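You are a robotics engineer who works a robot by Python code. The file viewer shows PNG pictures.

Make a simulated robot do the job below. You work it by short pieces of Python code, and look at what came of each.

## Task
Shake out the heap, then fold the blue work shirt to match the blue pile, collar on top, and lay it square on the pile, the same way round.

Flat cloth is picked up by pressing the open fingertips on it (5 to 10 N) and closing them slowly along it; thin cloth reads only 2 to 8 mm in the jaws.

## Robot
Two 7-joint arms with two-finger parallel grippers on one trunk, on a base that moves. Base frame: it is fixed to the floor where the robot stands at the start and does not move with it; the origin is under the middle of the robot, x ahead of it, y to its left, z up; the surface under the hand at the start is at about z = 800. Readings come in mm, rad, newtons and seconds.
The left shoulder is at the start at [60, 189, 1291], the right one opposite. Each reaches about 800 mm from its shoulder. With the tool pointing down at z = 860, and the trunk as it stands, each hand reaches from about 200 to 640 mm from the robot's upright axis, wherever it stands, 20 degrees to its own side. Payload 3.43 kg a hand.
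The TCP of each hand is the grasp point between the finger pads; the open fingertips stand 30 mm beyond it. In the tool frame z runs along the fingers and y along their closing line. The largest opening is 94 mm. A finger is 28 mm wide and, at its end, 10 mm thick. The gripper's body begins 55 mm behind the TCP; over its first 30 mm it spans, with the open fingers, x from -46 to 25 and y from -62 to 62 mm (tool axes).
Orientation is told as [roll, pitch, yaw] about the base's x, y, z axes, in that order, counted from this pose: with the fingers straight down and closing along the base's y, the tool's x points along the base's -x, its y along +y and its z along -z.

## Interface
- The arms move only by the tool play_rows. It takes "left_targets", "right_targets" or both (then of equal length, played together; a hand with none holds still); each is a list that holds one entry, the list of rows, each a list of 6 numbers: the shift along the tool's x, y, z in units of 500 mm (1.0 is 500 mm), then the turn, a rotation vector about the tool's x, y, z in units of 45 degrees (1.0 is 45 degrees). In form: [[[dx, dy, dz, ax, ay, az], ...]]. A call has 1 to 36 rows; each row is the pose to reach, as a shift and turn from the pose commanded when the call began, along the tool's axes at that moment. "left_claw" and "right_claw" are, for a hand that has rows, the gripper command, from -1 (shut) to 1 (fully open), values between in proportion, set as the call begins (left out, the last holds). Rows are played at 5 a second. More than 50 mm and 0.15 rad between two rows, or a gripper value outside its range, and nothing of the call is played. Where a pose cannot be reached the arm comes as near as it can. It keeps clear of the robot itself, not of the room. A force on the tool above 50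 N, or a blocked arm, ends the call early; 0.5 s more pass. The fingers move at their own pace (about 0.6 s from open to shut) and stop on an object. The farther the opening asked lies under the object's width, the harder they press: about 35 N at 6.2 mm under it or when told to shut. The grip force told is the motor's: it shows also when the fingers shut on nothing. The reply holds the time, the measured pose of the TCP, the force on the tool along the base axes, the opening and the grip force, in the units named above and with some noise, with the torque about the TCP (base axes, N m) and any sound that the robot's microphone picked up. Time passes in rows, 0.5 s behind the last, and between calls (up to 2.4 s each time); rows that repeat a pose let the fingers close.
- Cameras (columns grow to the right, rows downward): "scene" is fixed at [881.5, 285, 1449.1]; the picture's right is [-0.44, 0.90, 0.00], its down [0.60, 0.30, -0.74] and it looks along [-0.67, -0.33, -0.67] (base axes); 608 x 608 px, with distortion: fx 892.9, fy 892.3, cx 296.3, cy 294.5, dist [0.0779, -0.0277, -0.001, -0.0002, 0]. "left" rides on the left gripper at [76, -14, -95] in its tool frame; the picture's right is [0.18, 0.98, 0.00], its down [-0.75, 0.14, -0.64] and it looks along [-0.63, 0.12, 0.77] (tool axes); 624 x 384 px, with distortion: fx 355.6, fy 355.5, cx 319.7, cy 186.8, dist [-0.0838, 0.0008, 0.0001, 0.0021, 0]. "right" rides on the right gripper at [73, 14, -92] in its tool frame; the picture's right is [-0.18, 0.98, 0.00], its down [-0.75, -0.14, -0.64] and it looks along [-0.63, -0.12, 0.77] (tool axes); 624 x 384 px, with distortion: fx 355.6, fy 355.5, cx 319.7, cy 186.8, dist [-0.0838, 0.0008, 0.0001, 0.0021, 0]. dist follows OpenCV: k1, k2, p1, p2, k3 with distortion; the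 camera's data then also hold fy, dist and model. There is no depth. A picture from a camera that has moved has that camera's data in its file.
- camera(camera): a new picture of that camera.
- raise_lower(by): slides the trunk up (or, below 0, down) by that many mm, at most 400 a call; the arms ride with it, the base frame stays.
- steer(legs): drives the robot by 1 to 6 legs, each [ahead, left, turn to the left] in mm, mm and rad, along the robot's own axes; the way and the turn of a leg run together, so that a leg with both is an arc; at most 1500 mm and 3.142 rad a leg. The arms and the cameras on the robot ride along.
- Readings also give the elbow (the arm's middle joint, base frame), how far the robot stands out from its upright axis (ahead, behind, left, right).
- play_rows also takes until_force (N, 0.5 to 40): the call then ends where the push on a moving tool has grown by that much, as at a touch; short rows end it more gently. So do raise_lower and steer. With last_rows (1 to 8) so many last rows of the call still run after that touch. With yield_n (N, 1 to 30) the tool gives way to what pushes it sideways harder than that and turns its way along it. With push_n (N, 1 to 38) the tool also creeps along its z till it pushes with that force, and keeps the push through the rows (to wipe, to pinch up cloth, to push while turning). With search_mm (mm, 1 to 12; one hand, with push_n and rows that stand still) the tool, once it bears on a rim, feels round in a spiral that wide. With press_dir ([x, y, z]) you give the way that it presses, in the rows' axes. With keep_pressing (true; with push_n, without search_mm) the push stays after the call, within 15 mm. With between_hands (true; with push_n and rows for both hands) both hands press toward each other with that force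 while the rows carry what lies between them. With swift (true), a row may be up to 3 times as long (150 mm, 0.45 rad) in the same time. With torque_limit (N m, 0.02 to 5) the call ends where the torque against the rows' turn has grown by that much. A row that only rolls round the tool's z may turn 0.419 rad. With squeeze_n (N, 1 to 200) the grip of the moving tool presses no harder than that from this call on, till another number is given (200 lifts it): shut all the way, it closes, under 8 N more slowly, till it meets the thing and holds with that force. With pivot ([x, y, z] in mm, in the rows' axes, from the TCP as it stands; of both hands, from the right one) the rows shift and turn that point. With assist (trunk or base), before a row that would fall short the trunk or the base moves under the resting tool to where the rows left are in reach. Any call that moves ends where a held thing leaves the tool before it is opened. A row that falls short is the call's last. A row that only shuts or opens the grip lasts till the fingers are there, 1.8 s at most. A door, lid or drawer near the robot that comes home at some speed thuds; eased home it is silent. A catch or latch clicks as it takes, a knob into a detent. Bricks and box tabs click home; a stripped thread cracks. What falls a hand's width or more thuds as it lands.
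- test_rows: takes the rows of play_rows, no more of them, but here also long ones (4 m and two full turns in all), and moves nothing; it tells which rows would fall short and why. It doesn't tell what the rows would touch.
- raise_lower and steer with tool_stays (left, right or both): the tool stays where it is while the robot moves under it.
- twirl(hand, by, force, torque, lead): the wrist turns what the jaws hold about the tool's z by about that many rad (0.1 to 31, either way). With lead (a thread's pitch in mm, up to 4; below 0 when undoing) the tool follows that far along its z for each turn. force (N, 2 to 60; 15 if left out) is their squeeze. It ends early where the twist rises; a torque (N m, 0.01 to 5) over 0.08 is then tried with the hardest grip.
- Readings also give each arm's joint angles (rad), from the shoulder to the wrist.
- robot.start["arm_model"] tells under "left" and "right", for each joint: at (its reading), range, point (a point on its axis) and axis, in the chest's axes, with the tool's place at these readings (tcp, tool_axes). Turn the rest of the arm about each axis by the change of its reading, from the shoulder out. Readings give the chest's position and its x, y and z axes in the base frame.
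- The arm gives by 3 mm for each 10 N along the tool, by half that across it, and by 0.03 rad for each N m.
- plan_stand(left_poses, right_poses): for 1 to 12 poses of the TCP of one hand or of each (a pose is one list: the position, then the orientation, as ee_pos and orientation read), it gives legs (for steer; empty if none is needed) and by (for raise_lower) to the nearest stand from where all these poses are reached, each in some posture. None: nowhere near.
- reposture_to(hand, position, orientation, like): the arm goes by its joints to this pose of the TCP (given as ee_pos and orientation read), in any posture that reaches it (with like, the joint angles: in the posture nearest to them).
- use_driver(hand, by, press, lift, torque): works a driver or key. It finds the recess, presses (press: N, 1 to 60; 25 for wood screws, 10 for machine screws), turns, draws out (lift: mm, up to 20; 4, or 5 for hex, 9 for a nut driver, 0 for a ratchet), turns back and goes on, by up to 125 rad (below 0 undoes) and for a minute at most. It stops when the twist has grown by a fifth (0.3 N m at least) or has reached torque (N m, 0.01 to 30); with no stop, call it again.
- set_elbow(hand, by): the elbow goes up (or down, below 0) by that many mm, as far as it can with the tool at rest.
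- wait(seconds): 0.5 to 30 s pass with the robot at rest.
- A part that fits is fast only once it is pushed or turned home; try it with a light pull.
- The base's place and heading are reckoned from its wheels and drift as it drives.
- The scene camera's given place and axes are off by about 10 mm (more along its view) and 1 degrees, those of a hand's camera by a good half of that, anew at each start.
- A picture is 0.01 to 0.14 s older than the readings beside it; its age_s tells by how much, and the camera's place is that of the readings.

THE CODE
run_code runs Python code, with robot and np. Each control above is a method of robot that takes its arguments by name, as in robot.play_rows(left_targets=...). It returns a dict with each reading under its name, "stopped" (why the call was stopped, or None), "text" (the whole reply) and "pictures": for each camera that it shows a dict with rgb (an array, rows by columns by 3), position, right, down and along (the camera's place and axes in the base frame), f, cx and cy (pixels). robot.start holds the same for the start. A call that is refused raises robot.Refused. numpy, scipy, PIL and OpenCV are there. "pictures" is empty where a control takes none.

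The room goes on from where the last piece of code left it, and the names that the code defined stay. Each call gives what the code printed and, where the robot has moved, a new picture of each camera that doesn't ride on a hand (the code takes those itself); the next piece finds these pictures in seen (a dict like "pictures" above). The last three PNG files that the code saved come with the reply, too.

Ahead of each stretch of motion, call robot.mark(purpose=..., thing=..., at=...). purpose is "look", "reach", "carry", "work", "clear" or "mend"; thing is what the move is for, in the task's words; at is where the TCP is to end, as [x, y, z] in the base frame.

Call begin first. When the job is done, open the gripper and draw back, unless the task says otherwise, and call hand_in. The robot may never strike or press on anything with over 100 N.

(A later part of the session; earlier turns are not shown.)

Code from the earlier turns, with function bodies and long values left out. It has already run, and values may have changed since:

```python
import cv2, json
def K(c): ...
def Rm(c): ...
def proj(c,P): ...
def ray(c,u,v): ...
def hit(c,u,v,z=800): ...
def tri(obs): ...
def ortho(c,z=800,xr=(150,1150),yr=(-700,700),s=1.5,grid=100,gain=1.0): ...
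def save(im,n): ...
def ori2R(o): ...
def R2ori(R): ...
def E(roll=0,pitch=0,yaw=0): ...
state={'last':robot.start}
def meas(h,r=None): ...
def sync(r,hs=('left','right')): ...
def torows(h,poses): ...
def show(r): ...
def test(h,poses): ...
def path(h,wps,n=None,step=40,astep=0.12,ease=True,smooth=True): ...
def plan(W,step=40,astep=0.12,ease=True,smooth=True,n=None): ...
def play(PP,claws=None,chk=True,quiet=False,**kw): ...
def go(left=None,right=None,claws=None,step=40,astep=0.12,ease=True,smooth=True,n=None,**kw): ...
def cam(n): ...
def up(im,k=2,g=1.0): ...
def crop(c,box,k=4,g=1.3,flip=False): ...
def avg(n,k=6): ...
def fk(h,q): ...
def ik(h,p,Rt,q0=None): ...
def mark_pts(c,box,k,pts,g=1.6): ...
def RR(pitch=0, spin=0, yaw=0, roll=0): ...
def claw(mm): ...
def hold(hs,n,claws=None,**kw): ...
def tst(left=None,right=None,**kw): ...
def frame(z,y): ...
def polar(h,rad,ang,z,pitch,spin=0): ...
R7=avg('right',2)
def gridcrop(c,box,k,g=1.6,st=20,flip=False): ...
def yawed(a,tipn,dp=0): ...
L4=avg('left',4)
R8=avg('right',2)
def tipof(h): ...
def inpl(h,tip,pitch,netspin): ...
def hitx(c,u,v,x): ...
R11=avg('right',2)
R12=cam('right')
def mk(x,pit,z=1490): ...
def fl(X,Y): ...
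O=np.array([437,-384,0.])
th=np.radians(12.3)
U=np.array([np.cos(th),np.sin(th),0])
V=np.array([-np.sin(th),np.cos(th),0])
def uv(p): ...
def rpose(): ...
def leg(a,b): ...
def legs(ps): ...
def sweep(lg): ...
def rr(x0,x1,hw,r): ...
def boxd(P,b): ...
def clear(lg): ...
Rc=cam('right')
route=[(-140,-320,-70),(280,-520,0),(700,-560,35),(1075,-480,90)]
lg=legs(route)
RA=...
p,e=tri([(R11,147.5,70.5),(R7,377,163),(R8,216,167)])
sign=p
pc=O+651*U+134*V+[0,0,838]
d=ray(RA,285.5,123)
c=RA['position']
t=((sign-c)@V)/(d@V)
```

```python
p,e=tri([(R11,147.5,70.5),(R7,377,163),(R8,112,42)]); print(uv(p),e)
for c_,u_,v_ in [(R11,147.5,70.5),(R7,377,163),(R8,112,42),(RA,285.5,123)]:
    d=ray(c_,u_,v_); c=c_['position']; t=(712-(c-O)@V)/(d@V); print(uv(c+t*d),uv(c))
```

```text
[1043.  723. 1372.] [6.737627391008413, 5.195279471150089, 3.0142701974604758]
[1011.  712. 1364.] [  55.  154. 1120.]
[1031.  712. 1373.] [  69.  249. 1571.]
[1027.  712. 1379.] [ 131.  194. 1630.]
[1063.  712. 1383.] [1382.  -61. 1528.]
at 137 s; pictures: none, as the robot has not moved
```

```python
def setT(th_new,pt_uv,pt_base):
    global th,U,V,O
    th=th_new; U=np.array([np.cos(th),np.sin(th),0]); V=np.array([-np.sin(th),np.cos(th),0]); O=np.array([pt_base[0],pt_base[1],0])-pt_uv[0]*U-pt_uv[1]*V
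setT(np.radians(11.0),(651,134),O+648*U+153*V)
def T(u,v,z): return O+u*U+v*V+np.array([0,0,z])
def RT(pitch=0,spin=0,yaw=0,roll=0): return RR(pitch,spin,yaw+np.degrees(th)+90,roll)
def tp(u,v,z,R): return (T(u,v,z)-30*R[:,2],R)
print(rpose(),np.degrees(rpose()[2]))
lg=legs([(1075,-180,90)]); print(lg)
r=robot.steer(legs=lg); sync(r); show(r); print(rpose(),np.degrees(rpose()[2]),uv(tipof('left')),uv(tipof('right')))
uc=1075
def lay(sg):
    w=[(520,1490,78),(645,1462,84),(640,1425,83),(540,1345,76),(400,1225,62),(260,1085,45),(130,935,26),(50,838,15),(25,808,12)]
    return [tp(uc+sg*(181+(3 if v<300 else 0)),v,z,RT(p,sg*90)) for v,z,p in w]
tst(left=lay(-1),right=lay(1),step=40,astep=0.12)
RB=avg('right',2); LB=avg('left',2); save(np.vstack([up(RB['rgb'],1.5,1.4),up(LB['rgb'],1.5,1.4)]),'r.png')
```

```text
[1089.5180479  -477.64244582    1.57901378] 90.47082551766879
[[297.70042162778304, 13.295034427245872, -0.008217455485727054]]
t 140.7 stopped None
  left [1296.7, 150.2, 1501.4] [69.9 -8.1  5.4] F [0.0, -0.2, -0.6] gap 2.7 grip 34.8 elb [1313.1, -273.2, 1720.9]
  right [1650.4, 219.7, 1500.5] [ -69.9    6.2 -173. ] F [0.3, -0.3, -0.2] gap 2.4 grip 35.0 elb [1683.0, -198.9, 1725.9]
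[1072.19339073 -182.61628384    1.57101378] 90.01245928156413 [ 957.  355. 1491.] [1316.  355. 1490.]
33 every row is in reach
at 144 s; pictures: scene, r.png
```

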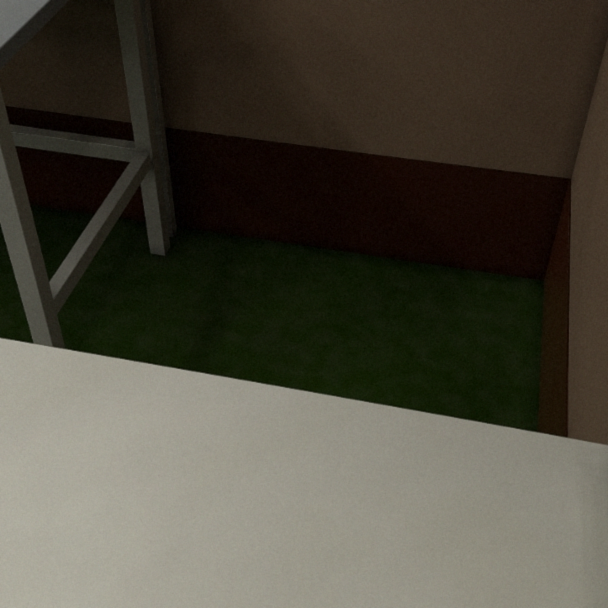

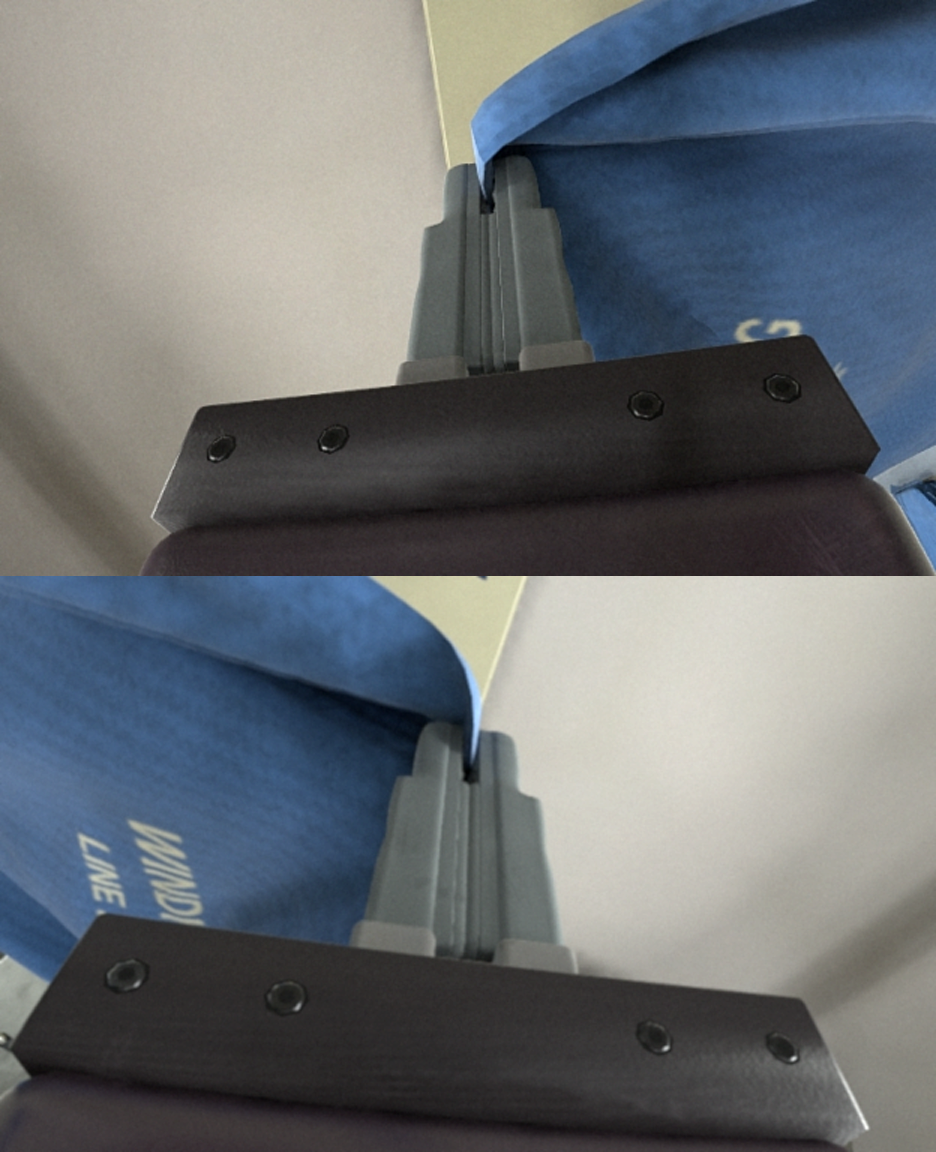

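```python
def lay(sg,w): return [tp(uc+sg*(181+(3 if v<300 else 0)),v,z,RT(p,sg*90)) for v,z,p in w]
robot.mark(purpose='carry',thing='blue work shirt (lay it flat, face down)',at=list(T(uc-184,25,835)))
w1=[(520,1485,78),(645,1455,84)]
r=go(left=lay(-1,w1),right=lay(1,w1),step=28)
RC=cam('right'); LC=cam('left')
w2=[(640,1412,83),(540,1325,76),(400,1205,62),(260,1070,45),(140,935,28)]
if r and not r['stopped']:
    r=go(left=lay(-1,w2),right=lay(1,w2),step=30)
RD=avg('right',2); LD=avg('left',2); save(np.vstack([up(RD['rgb'],1.5,1.2),up(LD['rgb'],1.5,1.2)]),'r.png'); save(np.vstack([up(RC['rgb'],1,1.2),up(LC['rgb'],1,1.2)]),'l.png')
```

```text
t 148.5 stopped None
  left [1184.3, 421.7, 1458.2] [83.8  0.2 10.9] F [0.1, -0.4, -0.8] gap 2.7 grip 34.8 elb [1268.0, -37.2, 1571.9]
  right [1539.7, 490.9, 1458.5] [-8.370e+01  1.000e-01 -1.688e+02] F [-0.3, -0.7, -0.1] gap 2.4 grip 35.2 elb [1631.0, 35.3, 1577.0]
t 157.0 stopped None
  left [1274.2, -58.3, 961.4] [27.9  0.2 10.9] F [0.0, 0.0, 0.1] gap 2.7 grip 34.5 elb [1277.1, -34.9, 1388.0]
  right [1635.4, 12.0, 961.1] [-2.800e+01  1.000e-01 -1.691e+02] F [0.0, -0.2, 0.4] gap 2.4 grip 35.0 elb [1625.0, 48.2, 1379.0]
at 157 s; pictures: scene, r.png, l.png
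```

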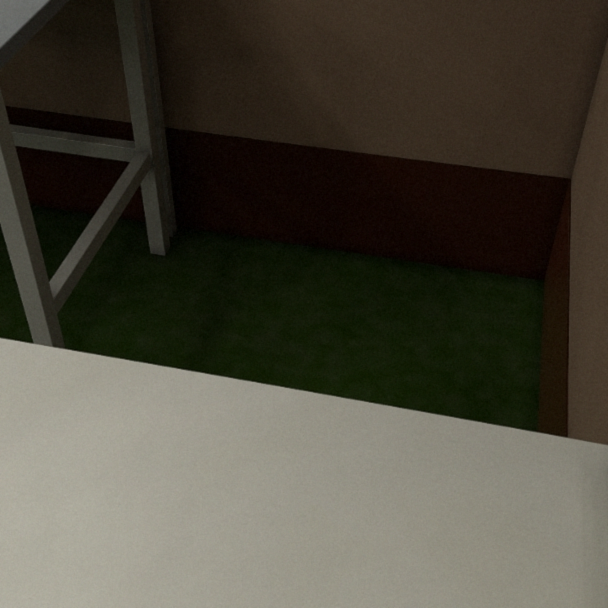

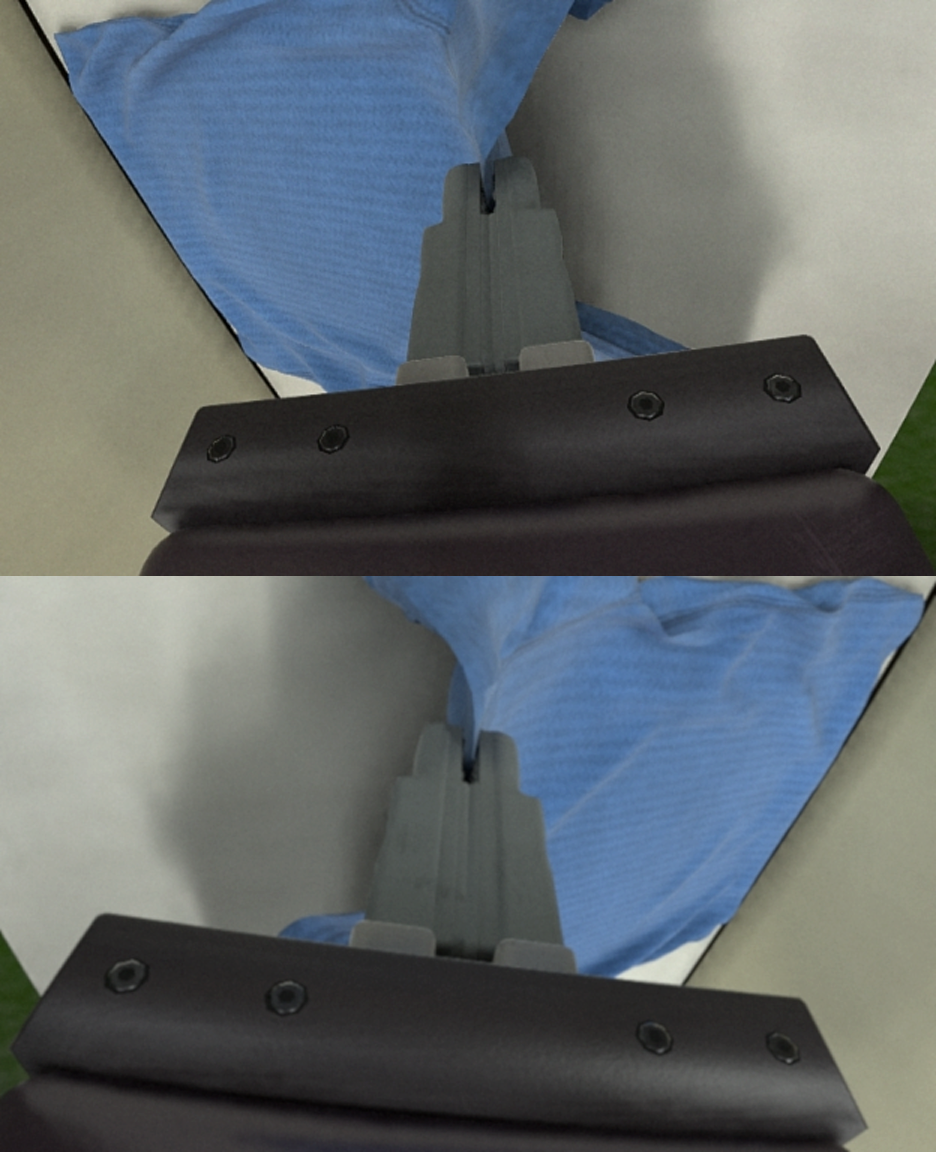

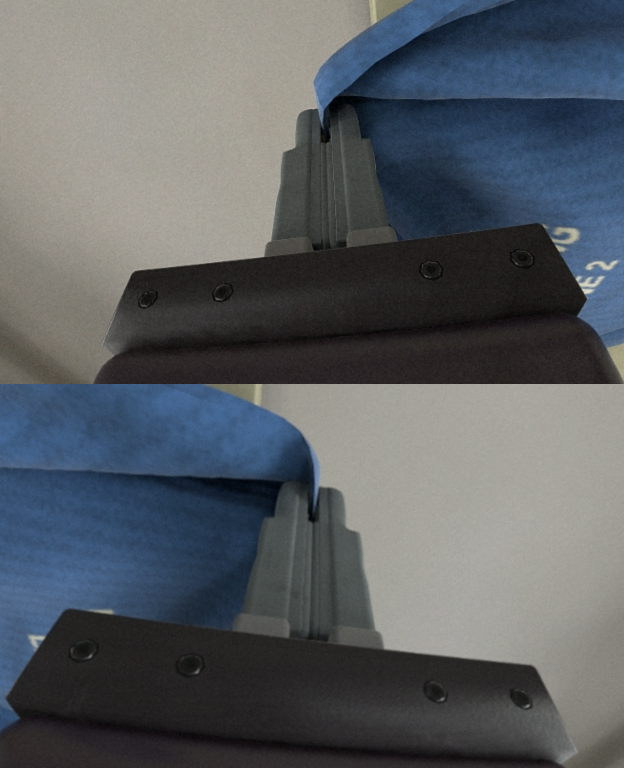

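```python
def orthoT(c,z=800,ur=(600,1550),vr=(-150,780),s=1.0,grid=50,gain=1.0,mask=None):
    us=np.arange(ur[0],ur[1],s); vs=np.arange(vr[1],vr[0],-s)
    Vv,Uu=np.meshgrid(vs,us,indexing='ij')
    P=O+Uu.reshape(-1,1)*U+Vv.reshape(-1,1)*V+np.array([0,0,z])
    m=proj(c,P).reshape(len(vs),len(us),2).astype(np.float32)
    im=cv2.remap(c['rgb'],m[...,0],m[...,1],cv2.INTER_CUBIC)
    im=np.clip(im.astype(float)*gain,0,255).astype(np.uint8)
    return gridT(im,ur,vr,s,grid) if grid else im
def gridT(im,ur,vr,s,grid):
    ov=im.copy(); tx=[]
    for v in np.arange(np.ceil(vr[0]/grid)*grid,vr[1]+1,grid):
        r=int(round((vr[1]-v)/s)); cv2.line(ov,(0,r),(im.shape[1],r),(255,255,0),1); tx.append((str(int(v)),(2,r-2)))
    for u in np.arange(np.ceil(ur[0]/grid)*grid,ur[1]+1,grid):
        r=int(round((u-ur[0])/s)); cv2.line(ov,(r,0),(r,im.shape[0]),(255,255,0),1); tx.append((str(int(u)),(r+2,12)))
    im=cv2.addWeighted(im,0.8,ov,0.2,0)
    for t,p in tx: cv2.putText(im,t,p,0,0.38,(255,40,40),1)
    return im
save(orthoT(RD,gain=1.2),'a.png'); save(orthoT(LD,gain=1.2),'b.png')
print('back',[uv(hit(RD,x/1.5,y/1.5)) for x,y in[(27,0),(280,395)]],[uv(hit(LD,x/1.5,(y-576)/1.5)) for x,y in[(932,583),(682,985)]])
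print('front',[uv(hit(RD,x/1.5,y/1.5)) for x,y in[(935,375),(875,475)]],[uv(hit(LD,x/1.5,(y-576)/1.5)) for x,y in[(0,932),(38,990)]])
```

```text
back [array([1328.,  669.,  800.]), array([772., 656., 800.])] [array([828., 671., 800.]), array([1425.,  690.,  800.])]
front [array([1092.,  -22.,  800.]), array([992., -21., 800.])] [array([1041.,  -32.,  800.]), array([1090.,  -30.,  800.])]
at 157 s; pictures: a.png, b.png
```

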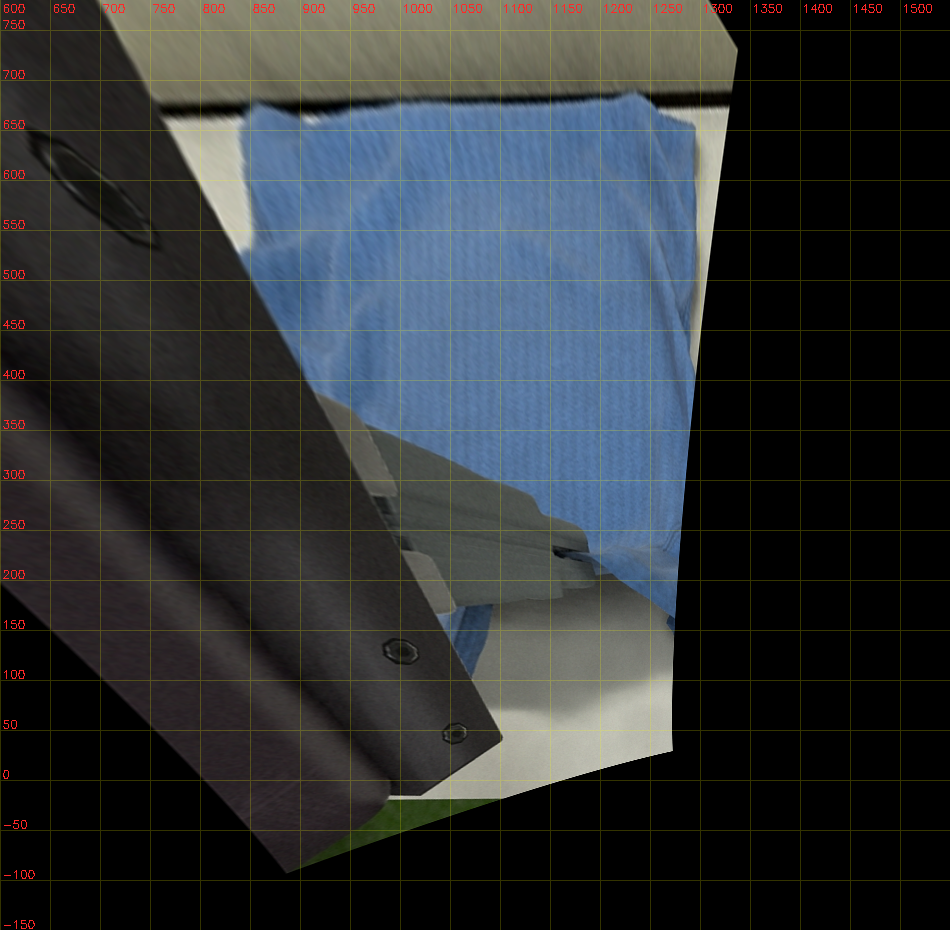

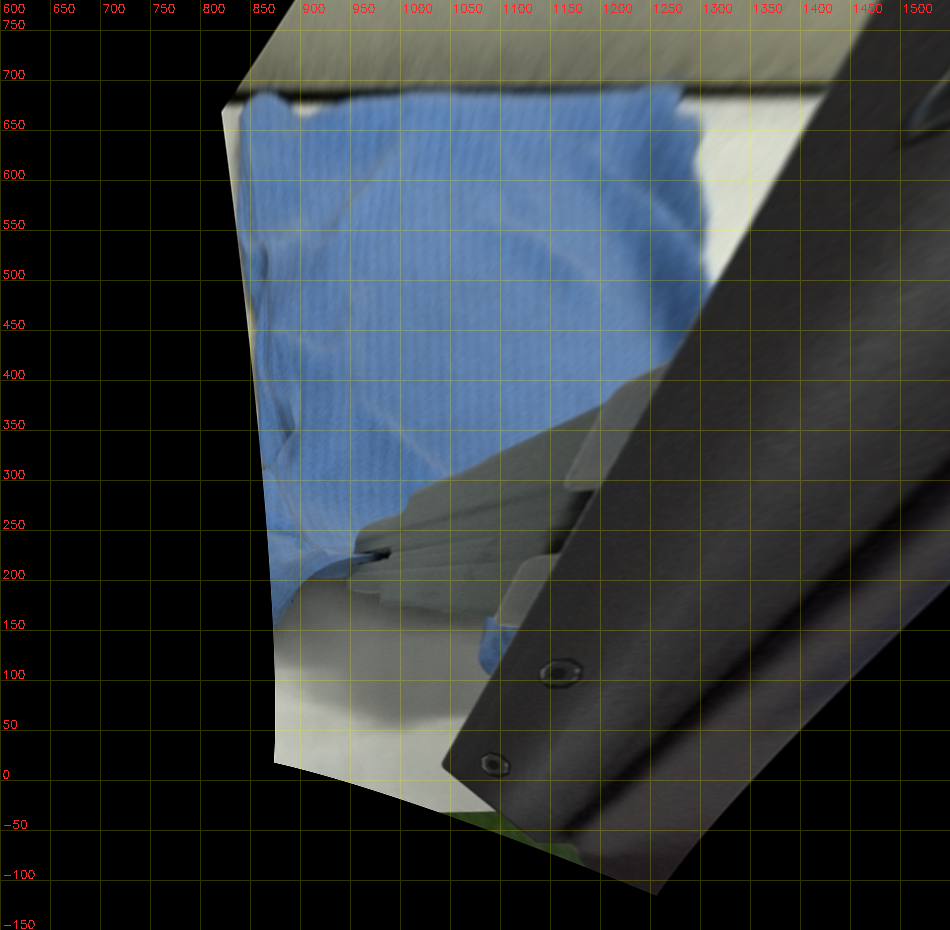

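```python
w3=[(70,855,18),(20,818,12),(-3,809,10)]
Wl,Wr=lay(-1,w3),lay(1,w3)
setT(np.radians(12.5),(1075,0),T(1075,-26,0))
r=go(left=Wl,right=Wr,step=22)
print(uv(tipof('left')),uv(tipof('right')),rpose())
RE=avg('right',2); LE=avg('left',2); save(np.vstack([up(RE['rgb'],1.5,1.2),up(LE['rgb'],1.5,1.2)]),'r.png')
save(np.hstack([orthoT(RE,gain=1.2,s=1.5),orthoT(LE,gain=1.2,s=1.5)]),'a.png')
```

```text
t 159.7 stopped None
  left [1299.9, -190.2, 839.4] [10.1 -0.1 11. ] F [-0.2, 0.4, 0.6] gap 2.7 grip 35.0 elb [1291.1, -73.0, 1266.0]
  right [1661.0, -119.2, 838.7] [  -9.9    0.2 -169.1] F [0.0, -0.2, 0.8] gap 2.4 grip 35.6 elb [1631.0, 6.0, 1258.0]
[892.  28. 809.] [1260.   18.  809.] [1068.09461612 -156.48914688    1.54483384]
at 160 s; pictures: scene, r.png, a.png
```

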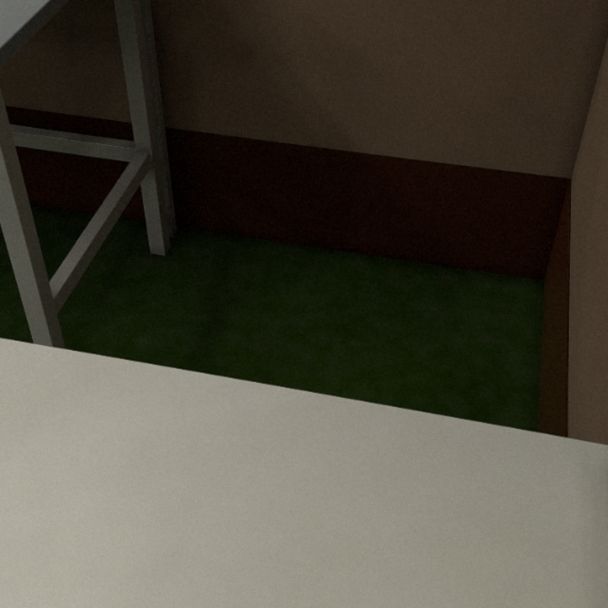

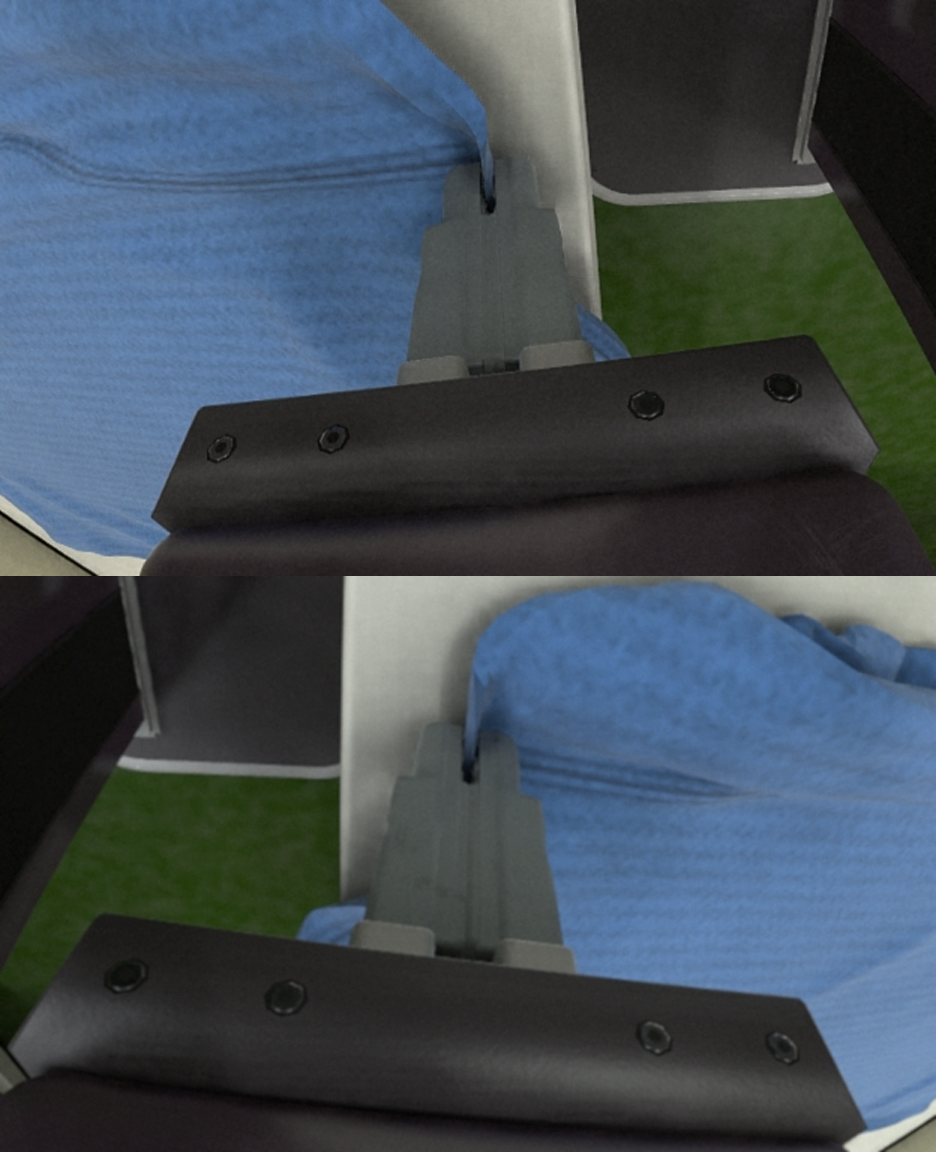

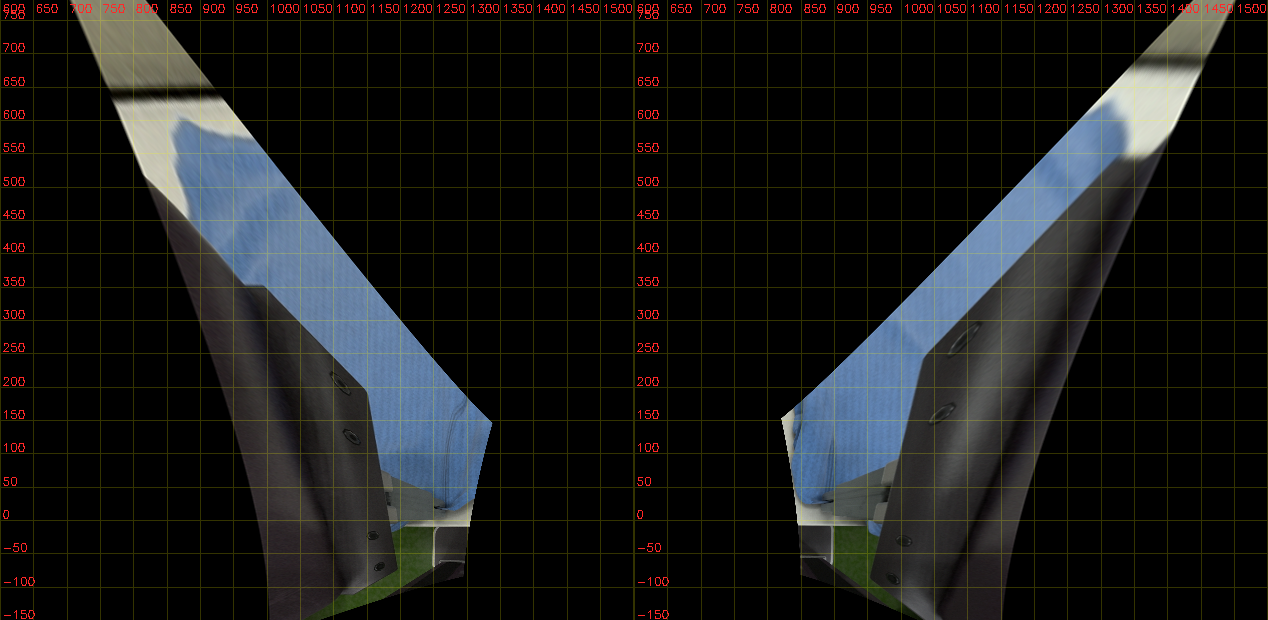

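```python
robot.mark(purpose='clear',thing='blue work shirt',at=list(T(uc-270,230,1230)))
r=hold(['left','right'],2,{'left':claw(30),'right':claw(30)},quiet=True)
def up1(sg): return [tp(uc+sg*186,15,860,RT(8,sg*90)),tp(uc+sg*230,120,1060,RT(5,sg*90,0,-sg*8)),tp(uc+sg*290,230,1200,RT(5,sg*90,0,-sg*14))]
r=go(left=up1(-1),right=up1(1),claws={'left':claw(30),'right':claw(30)})
RF=avg('right',4); LF=avg('left',4)
save(orthoT(RF,795,gain=1.3),'a.png'); save(orthoT(LF,795,gain=1.3),'b.png')
save(np.vstack([up(RF['rgb'][:260],2,1.3),up(LF['rgb'][:260],2,1.3)]),'r.png')
```

```text
NOT PLAYED: left hand would fall short: row 5, 6, 7, 8, 9, 10, 11, 12, 13, 14 (row 5: the arm would meet the robot's body; short by 4.0 mm and 0.0 rad; another posture of the arm reaches the last pose; with assist the robot looks for a place from which the rows are in reach)
right hand would fall short: row 12, 13, 14 (row 12: joint 4, 7 at its end (1 is at the shoulder); short by 21.0 mm and 0.017 rad; another posture of the arm reaches the last pose; with assist the robot looks for a place from which the rows are in reach)
at 161 s; pictures: scene, a.png, b.png, r.png
```

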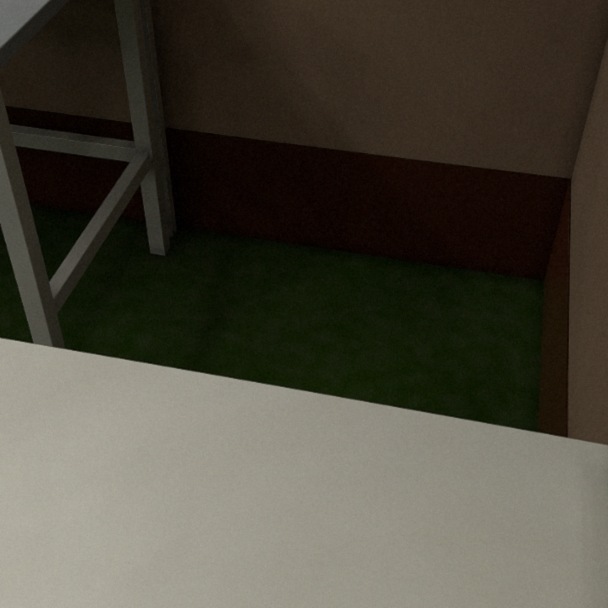

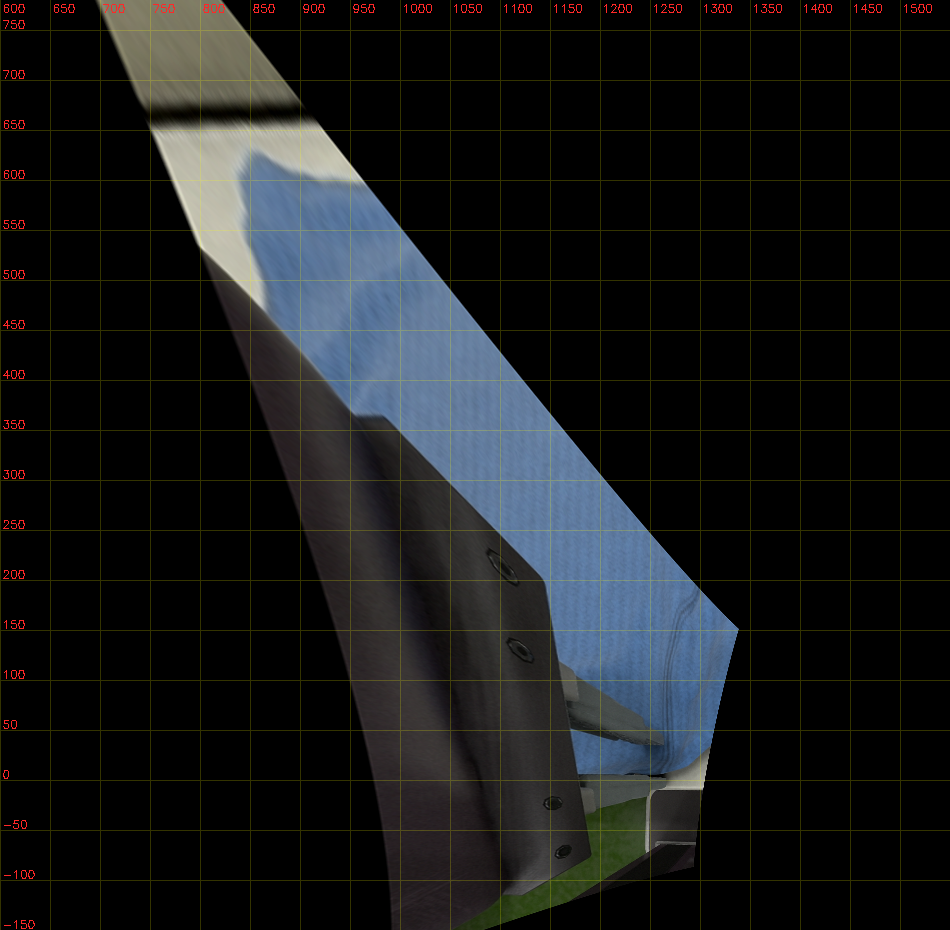

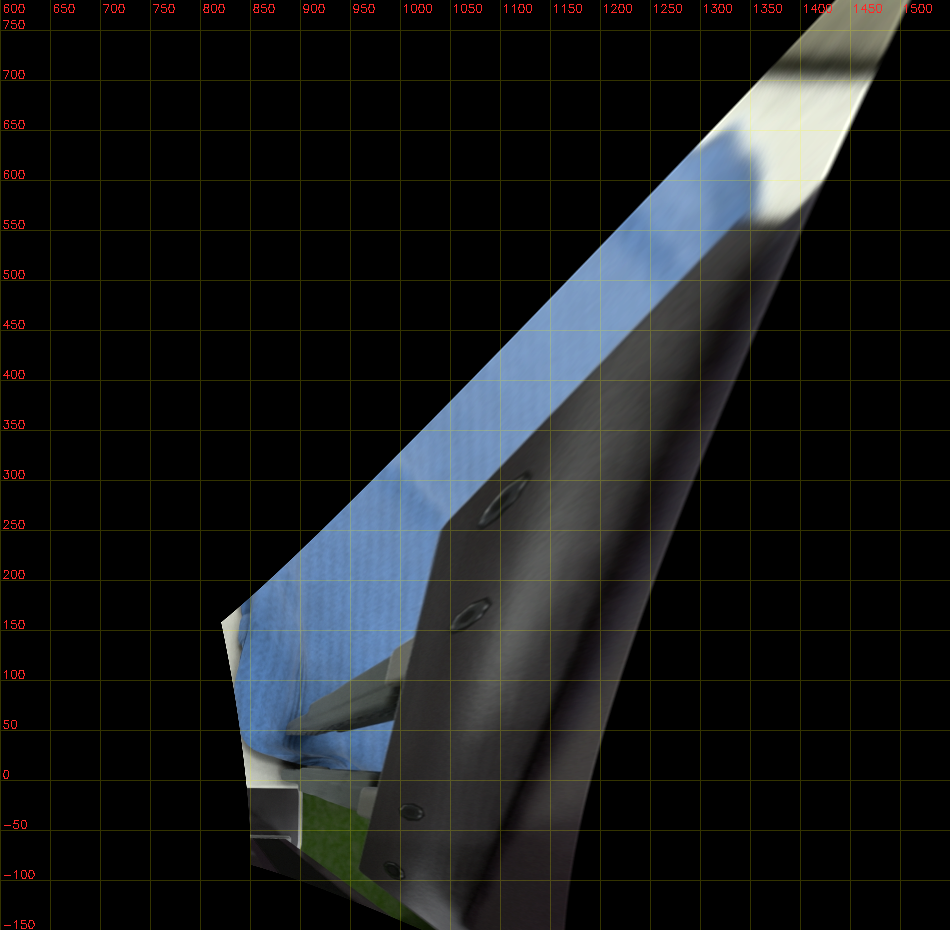

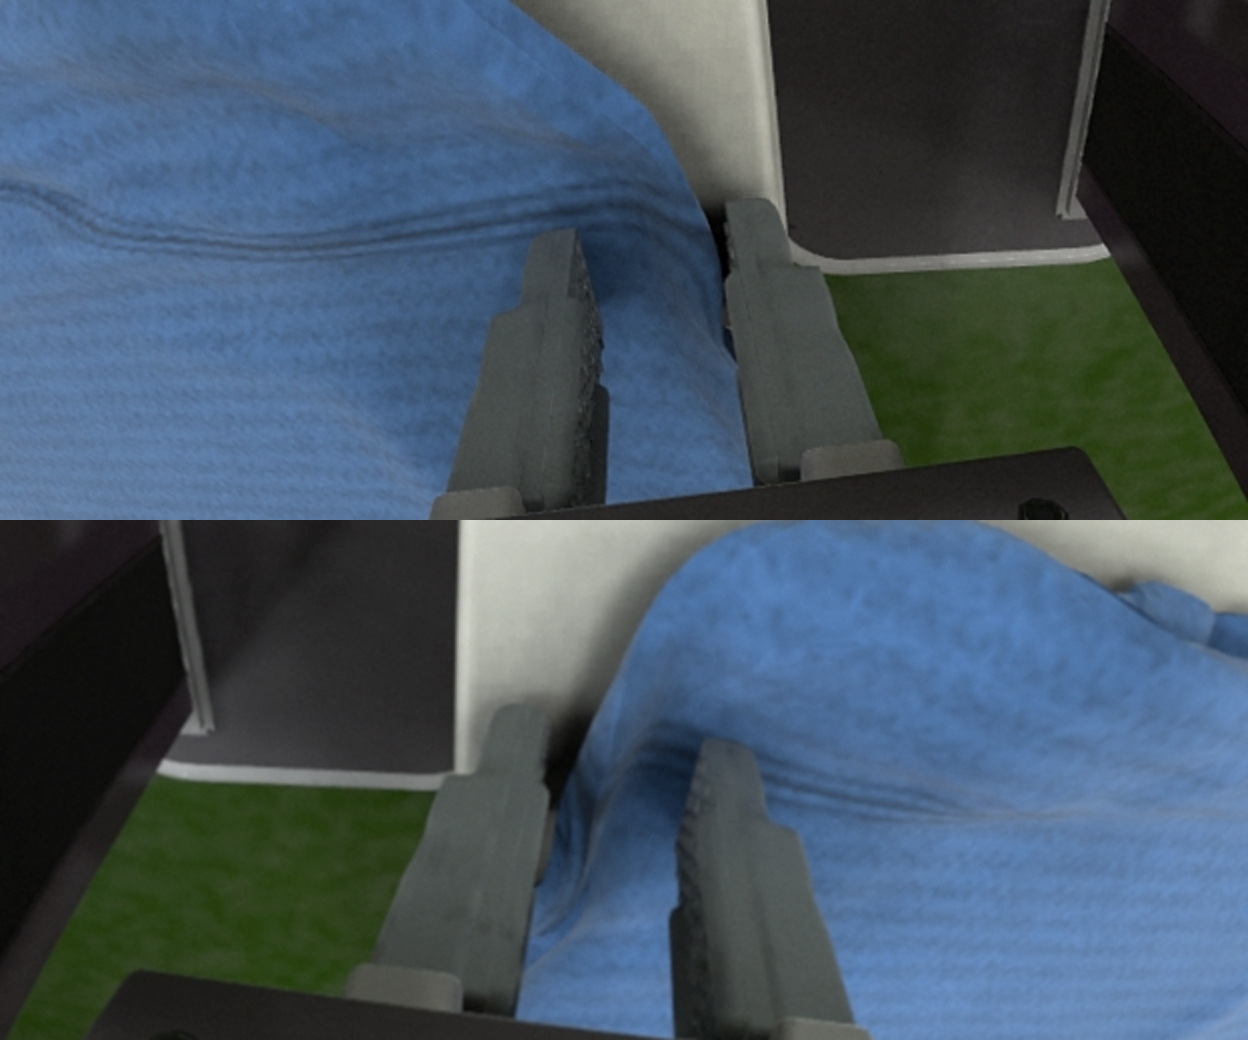

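```python
print(state['last']['left_joint angles'],state['last']['right_joint angles'],state['last']['chest position'])
def up1(sg,v,z,p): return [tp(uc+sg*186-4,35,860,RT(8,sg*85)),tp(uc+sg*190-4,100,970,RT(4,sg*50)),tp(uc+sg*195-4,v,z,RT(p,0))]
for a in [(130,1120,-8),(150,1150,-10),(160,1180,-12),(120,1080,-10)]:
    print(a,end=' '); tst(left=up1(-1,*a),right=up1(1,*a),astep=0.135)
```

```text
[-0.096, 1.567, 0.878, 1.422, 0.019, -0.901, -1.491] [-0.028, 1.66, 0.705, 1.552, 0.01, -0.948, -1.545] [1511.2, -326.4, 1409.1]
(130, 1120, -8) 15 left hand would fall short: row 14, 15 (row 14: joint 4 at its end (1 is at the shoulder); short by 6.0 mm and 0.035 rad; another posture of the arm reaches the last pose; with assist the robot looks for a place from which the rows are in reach)
right hand would fall short: row 14, 15 (row 14: joint 4 at its end (1 is at the shoulder); short by 13.0 mm and 0.087 rad; another posture of the arm reaches the last pose; with assist the robot looks for a place from which the rows are in reach)
(150, 1150, -10) 15 left hand would fall short: row 13, 14, 15 (row 13: the arm can't take that pose from this posture; short by 21.0 mm and 0.105 rad; another posture of the arm reaches the last pose; with assist the robot looks for a place from which the rows are in reach)
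right hand would fall short: row 13, 14, 15 (row 13: joint 4 at its end (1 is at the shoulder); short by 25.0 mm and 0.122 rad; another posture of the arm reaches the last pose; with assist the robot looks for a place from which the rows are in reach)
(160, 1180, -12) 15 left hand would fall short: row 12, 13, 14, 15 (row 12: the arm can't take that pose from this posture; short by 15.0 mm and 0.052 rad; another posture of the arm reaches the last pose; with assist the robot looks for a place from which the rows are in reach)
right hand would fall short: row 12, 13, 14, 15 (row 12: joint 4 at its end (1 is at the shoulder); short by 18.0 mm and 0.07 rad; another posture of the arm reaches the last pose; with assist the robot looks for a place from which the rows are in reach)
(120, 1080, -10) 15 right hand would fall short: row 15 (row 15: joint 4 at its end (1 is at the shoulder); short by 3.0 mm and 0.035 rad; another posture of the arm reaches the last pose; with assist the robot looks for a place from which the rows are in reach)
at 161 s; pictures: scene
```

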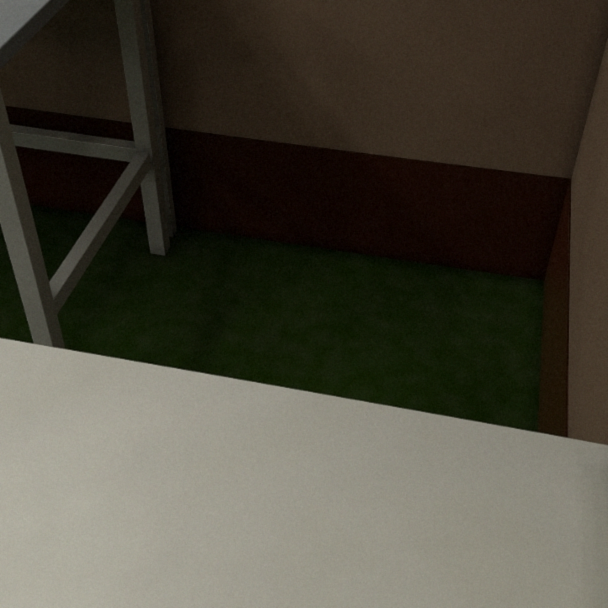

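```python
def shoulder(h):
    x,y,a=state['last']['robot x, y, heading']; s=189 if h=='left' else -189
    return np.array([x+60*np.cos(a)-s*np.sin(a),y+60*np.sin(a)+s*np.cos(a),0])
def ip(h,u,v,z,pitch,netspin=0):
    p=T(u,v,z); d=p-shoulder(h); a=np.degrees(np.arctan2(d[1],d[0])); hd=np.degrees(th)+90
    Rn=RR(pitch,netspin-(a-hd),a); return (p-30*Rn[:,2],Rn)
def ok(left=None,right=None,**kw):
    W={h:w for h,w in(('left',left),('right',right)) if w}
    PP=plan(W,**kw); t=robot.test_rows(**{h+'_targets':[torows(h,p[:36])] for h,p in PP.items()})['text']
    if 'short' in t: print(t[:400])
    return 'short' not in t
def up1(h,sg,v,z,p): return [ip(h,uc+sg*185,40,860,8,sg*85),ip(h,uc+sg*188,115,970,4,sg*50),ip(h,uc+sg*192,v,z,p,0)]
for a in [(160,1130,-10),(160,1100,-12),(150,1080,-10),(150,1050,-10)]:
    if ok(up1('left',-1,*a),up1('right',1,*a),astep=0.135):
        print(a); r=go(up1('left',-1,*a),up1('right',1,*a),astep=0.135); break
RF=avg('right',4); LF=avg('left',4)
save(orthoT(RF,795,gain=1.3),'a.png'); save(orthoT(LF,795,gain=1.3),'b.png')
save(np.vstack([up(LF['rgb'][260::-1,::-1].copy(),2,1.3),up(RF['rgb'][260::-1,::-1].copy(),2,1.3)]),'r.png')
```

```text
left hand would fall short: row 13, 14, 15 (row 13: the arm can't take that pose from this posture; short by 20.0 mm and 0.105 rad; another posture of the arm reaches the last pose; with assist the robot looks for a place from which the rows are in reach)
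right hand would fall short: row 12, 13, 14, 15 (row 12: the arm can't take that pose from this posture; short by 4.0 mm and 0.017 rad; another 
left hand would fall short: row 13, 14, 15 (row 13: the arm can't take that pose from this posture; short by 16.0 mm and 0.105 rad; another posture of the arm reaches the last pose; with assist the robot looks for a place from which the rows are in reach)
right hand would fall short: row 12, 13, 14, 15 (row 12: the arm can't take that pose from this posture; short by 5.0 mm and 0.035 rad; another 
left hand would fall short: row 14, 15 (row 14: the arm can't take that pose from this posture; short by 9.0 mm and 0.087 rad; another posture of the arm reaches the last pose; with assist the robot looks for a place from which the rows are in reach)
right hand would fall short: row 13, 14, 15 (row 13: the arm can't take that pose from this posture; short by 5.0 mm and 0.035 rad; another posture o
left hand would fall short: row 15 (row 15: the arm can't take that pose from this posture; short by 3.0 mm and 0.052 rad; another posture of the arm reaches the last pose; with assist the robot looks for a place from which the rows are in reach)
right hand would fall short: row 14, 15 (row 14: the arm can't take that pose from this posture; short by 4.0 mm and 0.07 rad; another posture of the arm
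at 161 s; pictures: scene, a.png, b.png, r.png
```

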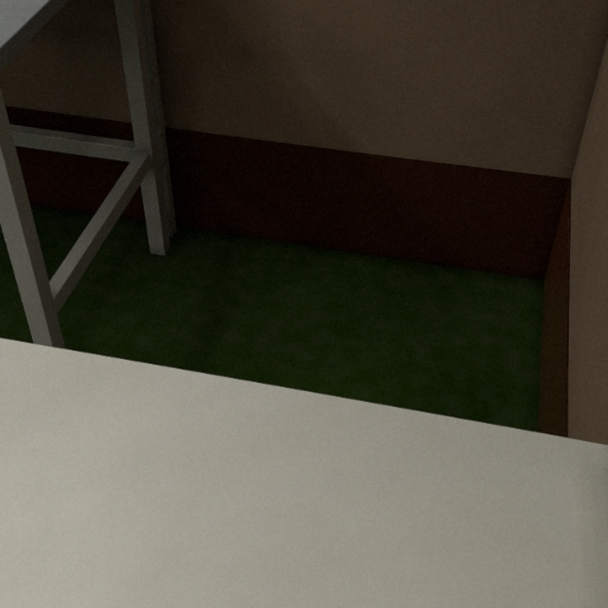

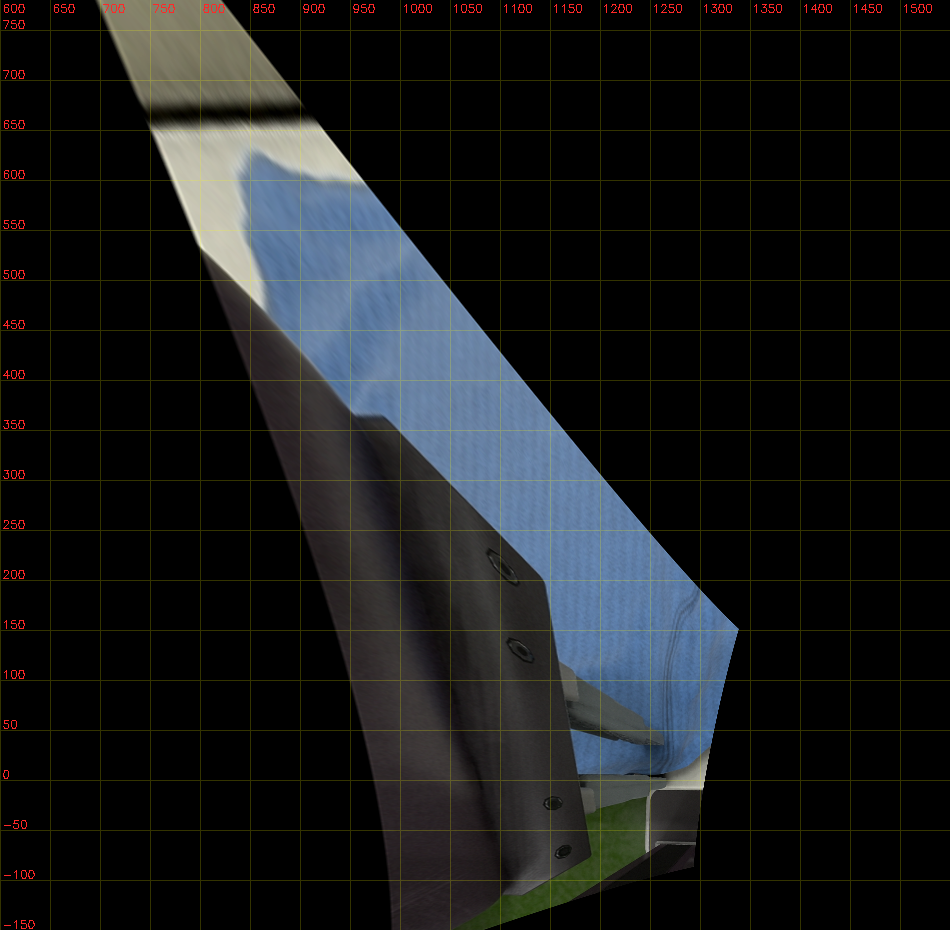

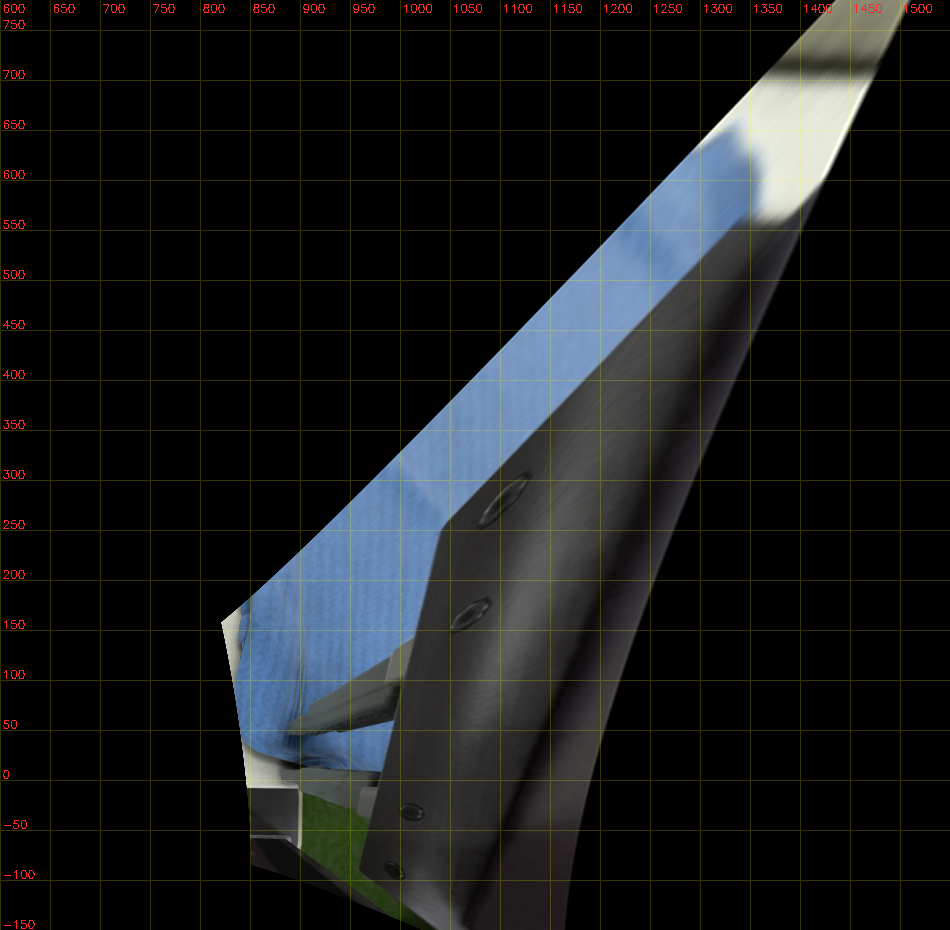

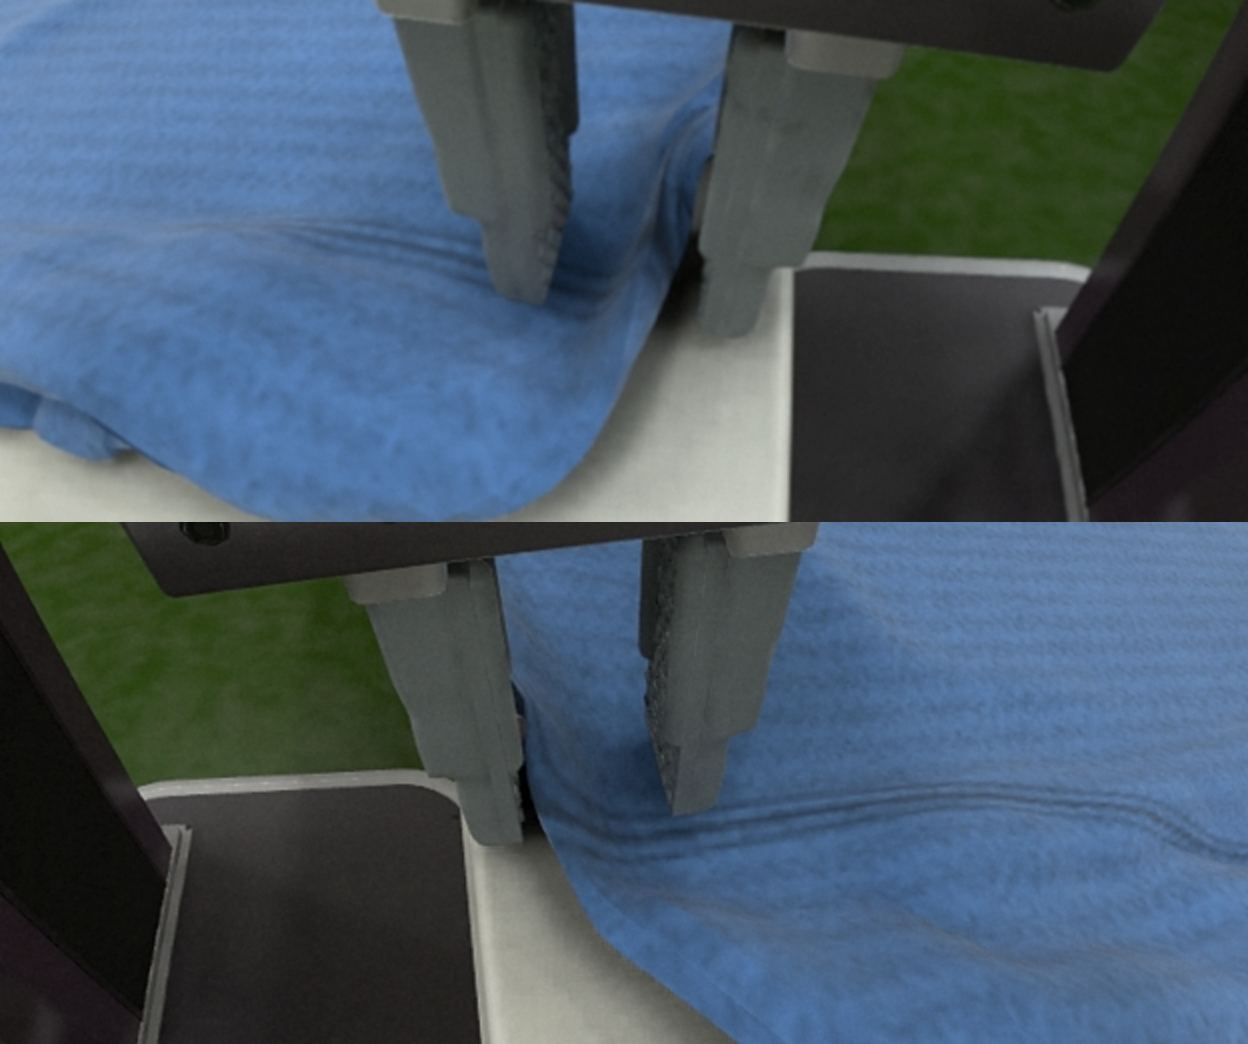

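```python
import re
def brief(h,w,rep=3,**kw):
    PP=plan({h:w},**kw)[h]; PP=PP+[PP[-1]]*rep
    t=robot.test_rows(**{h+'_targets':[torows(h,PP[:36])]})['text']
    return str(len(PP))+' '+re.sub(r'; (another|no clear|with assist|the last pose).*','',t)[:150]
for a in [(160,1130,-10),(220,1130,-10),(220,1130,0),(160,1100,0),(260,1150,-15)]:
    for st in (40,20):
        print(a,st,brief('left',up1('left',-1,*a),astep=0.135*st/40,step=st))
```

```text
(160, 1130, -10) 40 18 left hand would fall short: row 13, 14, 15, 16, 17, 18 (row 13: the arm can't take that pose from this posture; short by 20.0 mm and 0.105 rad
(160, 1130, -10) 20 30 left hand would fall short: row 23, 24, 25, 26, 27, 28, 29, 30 (row 23: the arm can't take that pose from this posture; short by 9.0 mm and 0.052 rad
(220, 1130, -10) 40 18 left hand would fall short: row 12, 13, 14, 15, 16, 17, 18 (row 12: the arm can't take that pose from this posture; short by 17.0 mm and 0.07 rad
(220, 1130, -10) 20 30 left hand would fall short: row 21, 22, 23, 24, 25, 26, 27, 28, 29, 30 (row 21: the arm can't take that pose from this posture; short by 4.0 mm and 0.
(220, 1130, 0) 40 17 every row is in reach
(220, 1130, 0) 20 30 every row is in reach
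(160, 1100, 0) 40 17 every row is in reach
(160, 1100, 0) 20 30 every row is in reach
(260, 1150, -15) 40 18 left hand would fall short: row 11, 12, 13, 14, 15, 16, 17, 18 (row 11: the arm can't take that pose from this posture; short by 19.0 mm and 0.07 rad
(260, 1150, -15) 20 31 left hand would fall short: row 20, 21, 22, 23, 24, 25, 26, 27, 28, 29, 30, 31 (row 20: the arm can't take that pose from this posture; short by 5.0 m
at 161 s; pictures: scene
```

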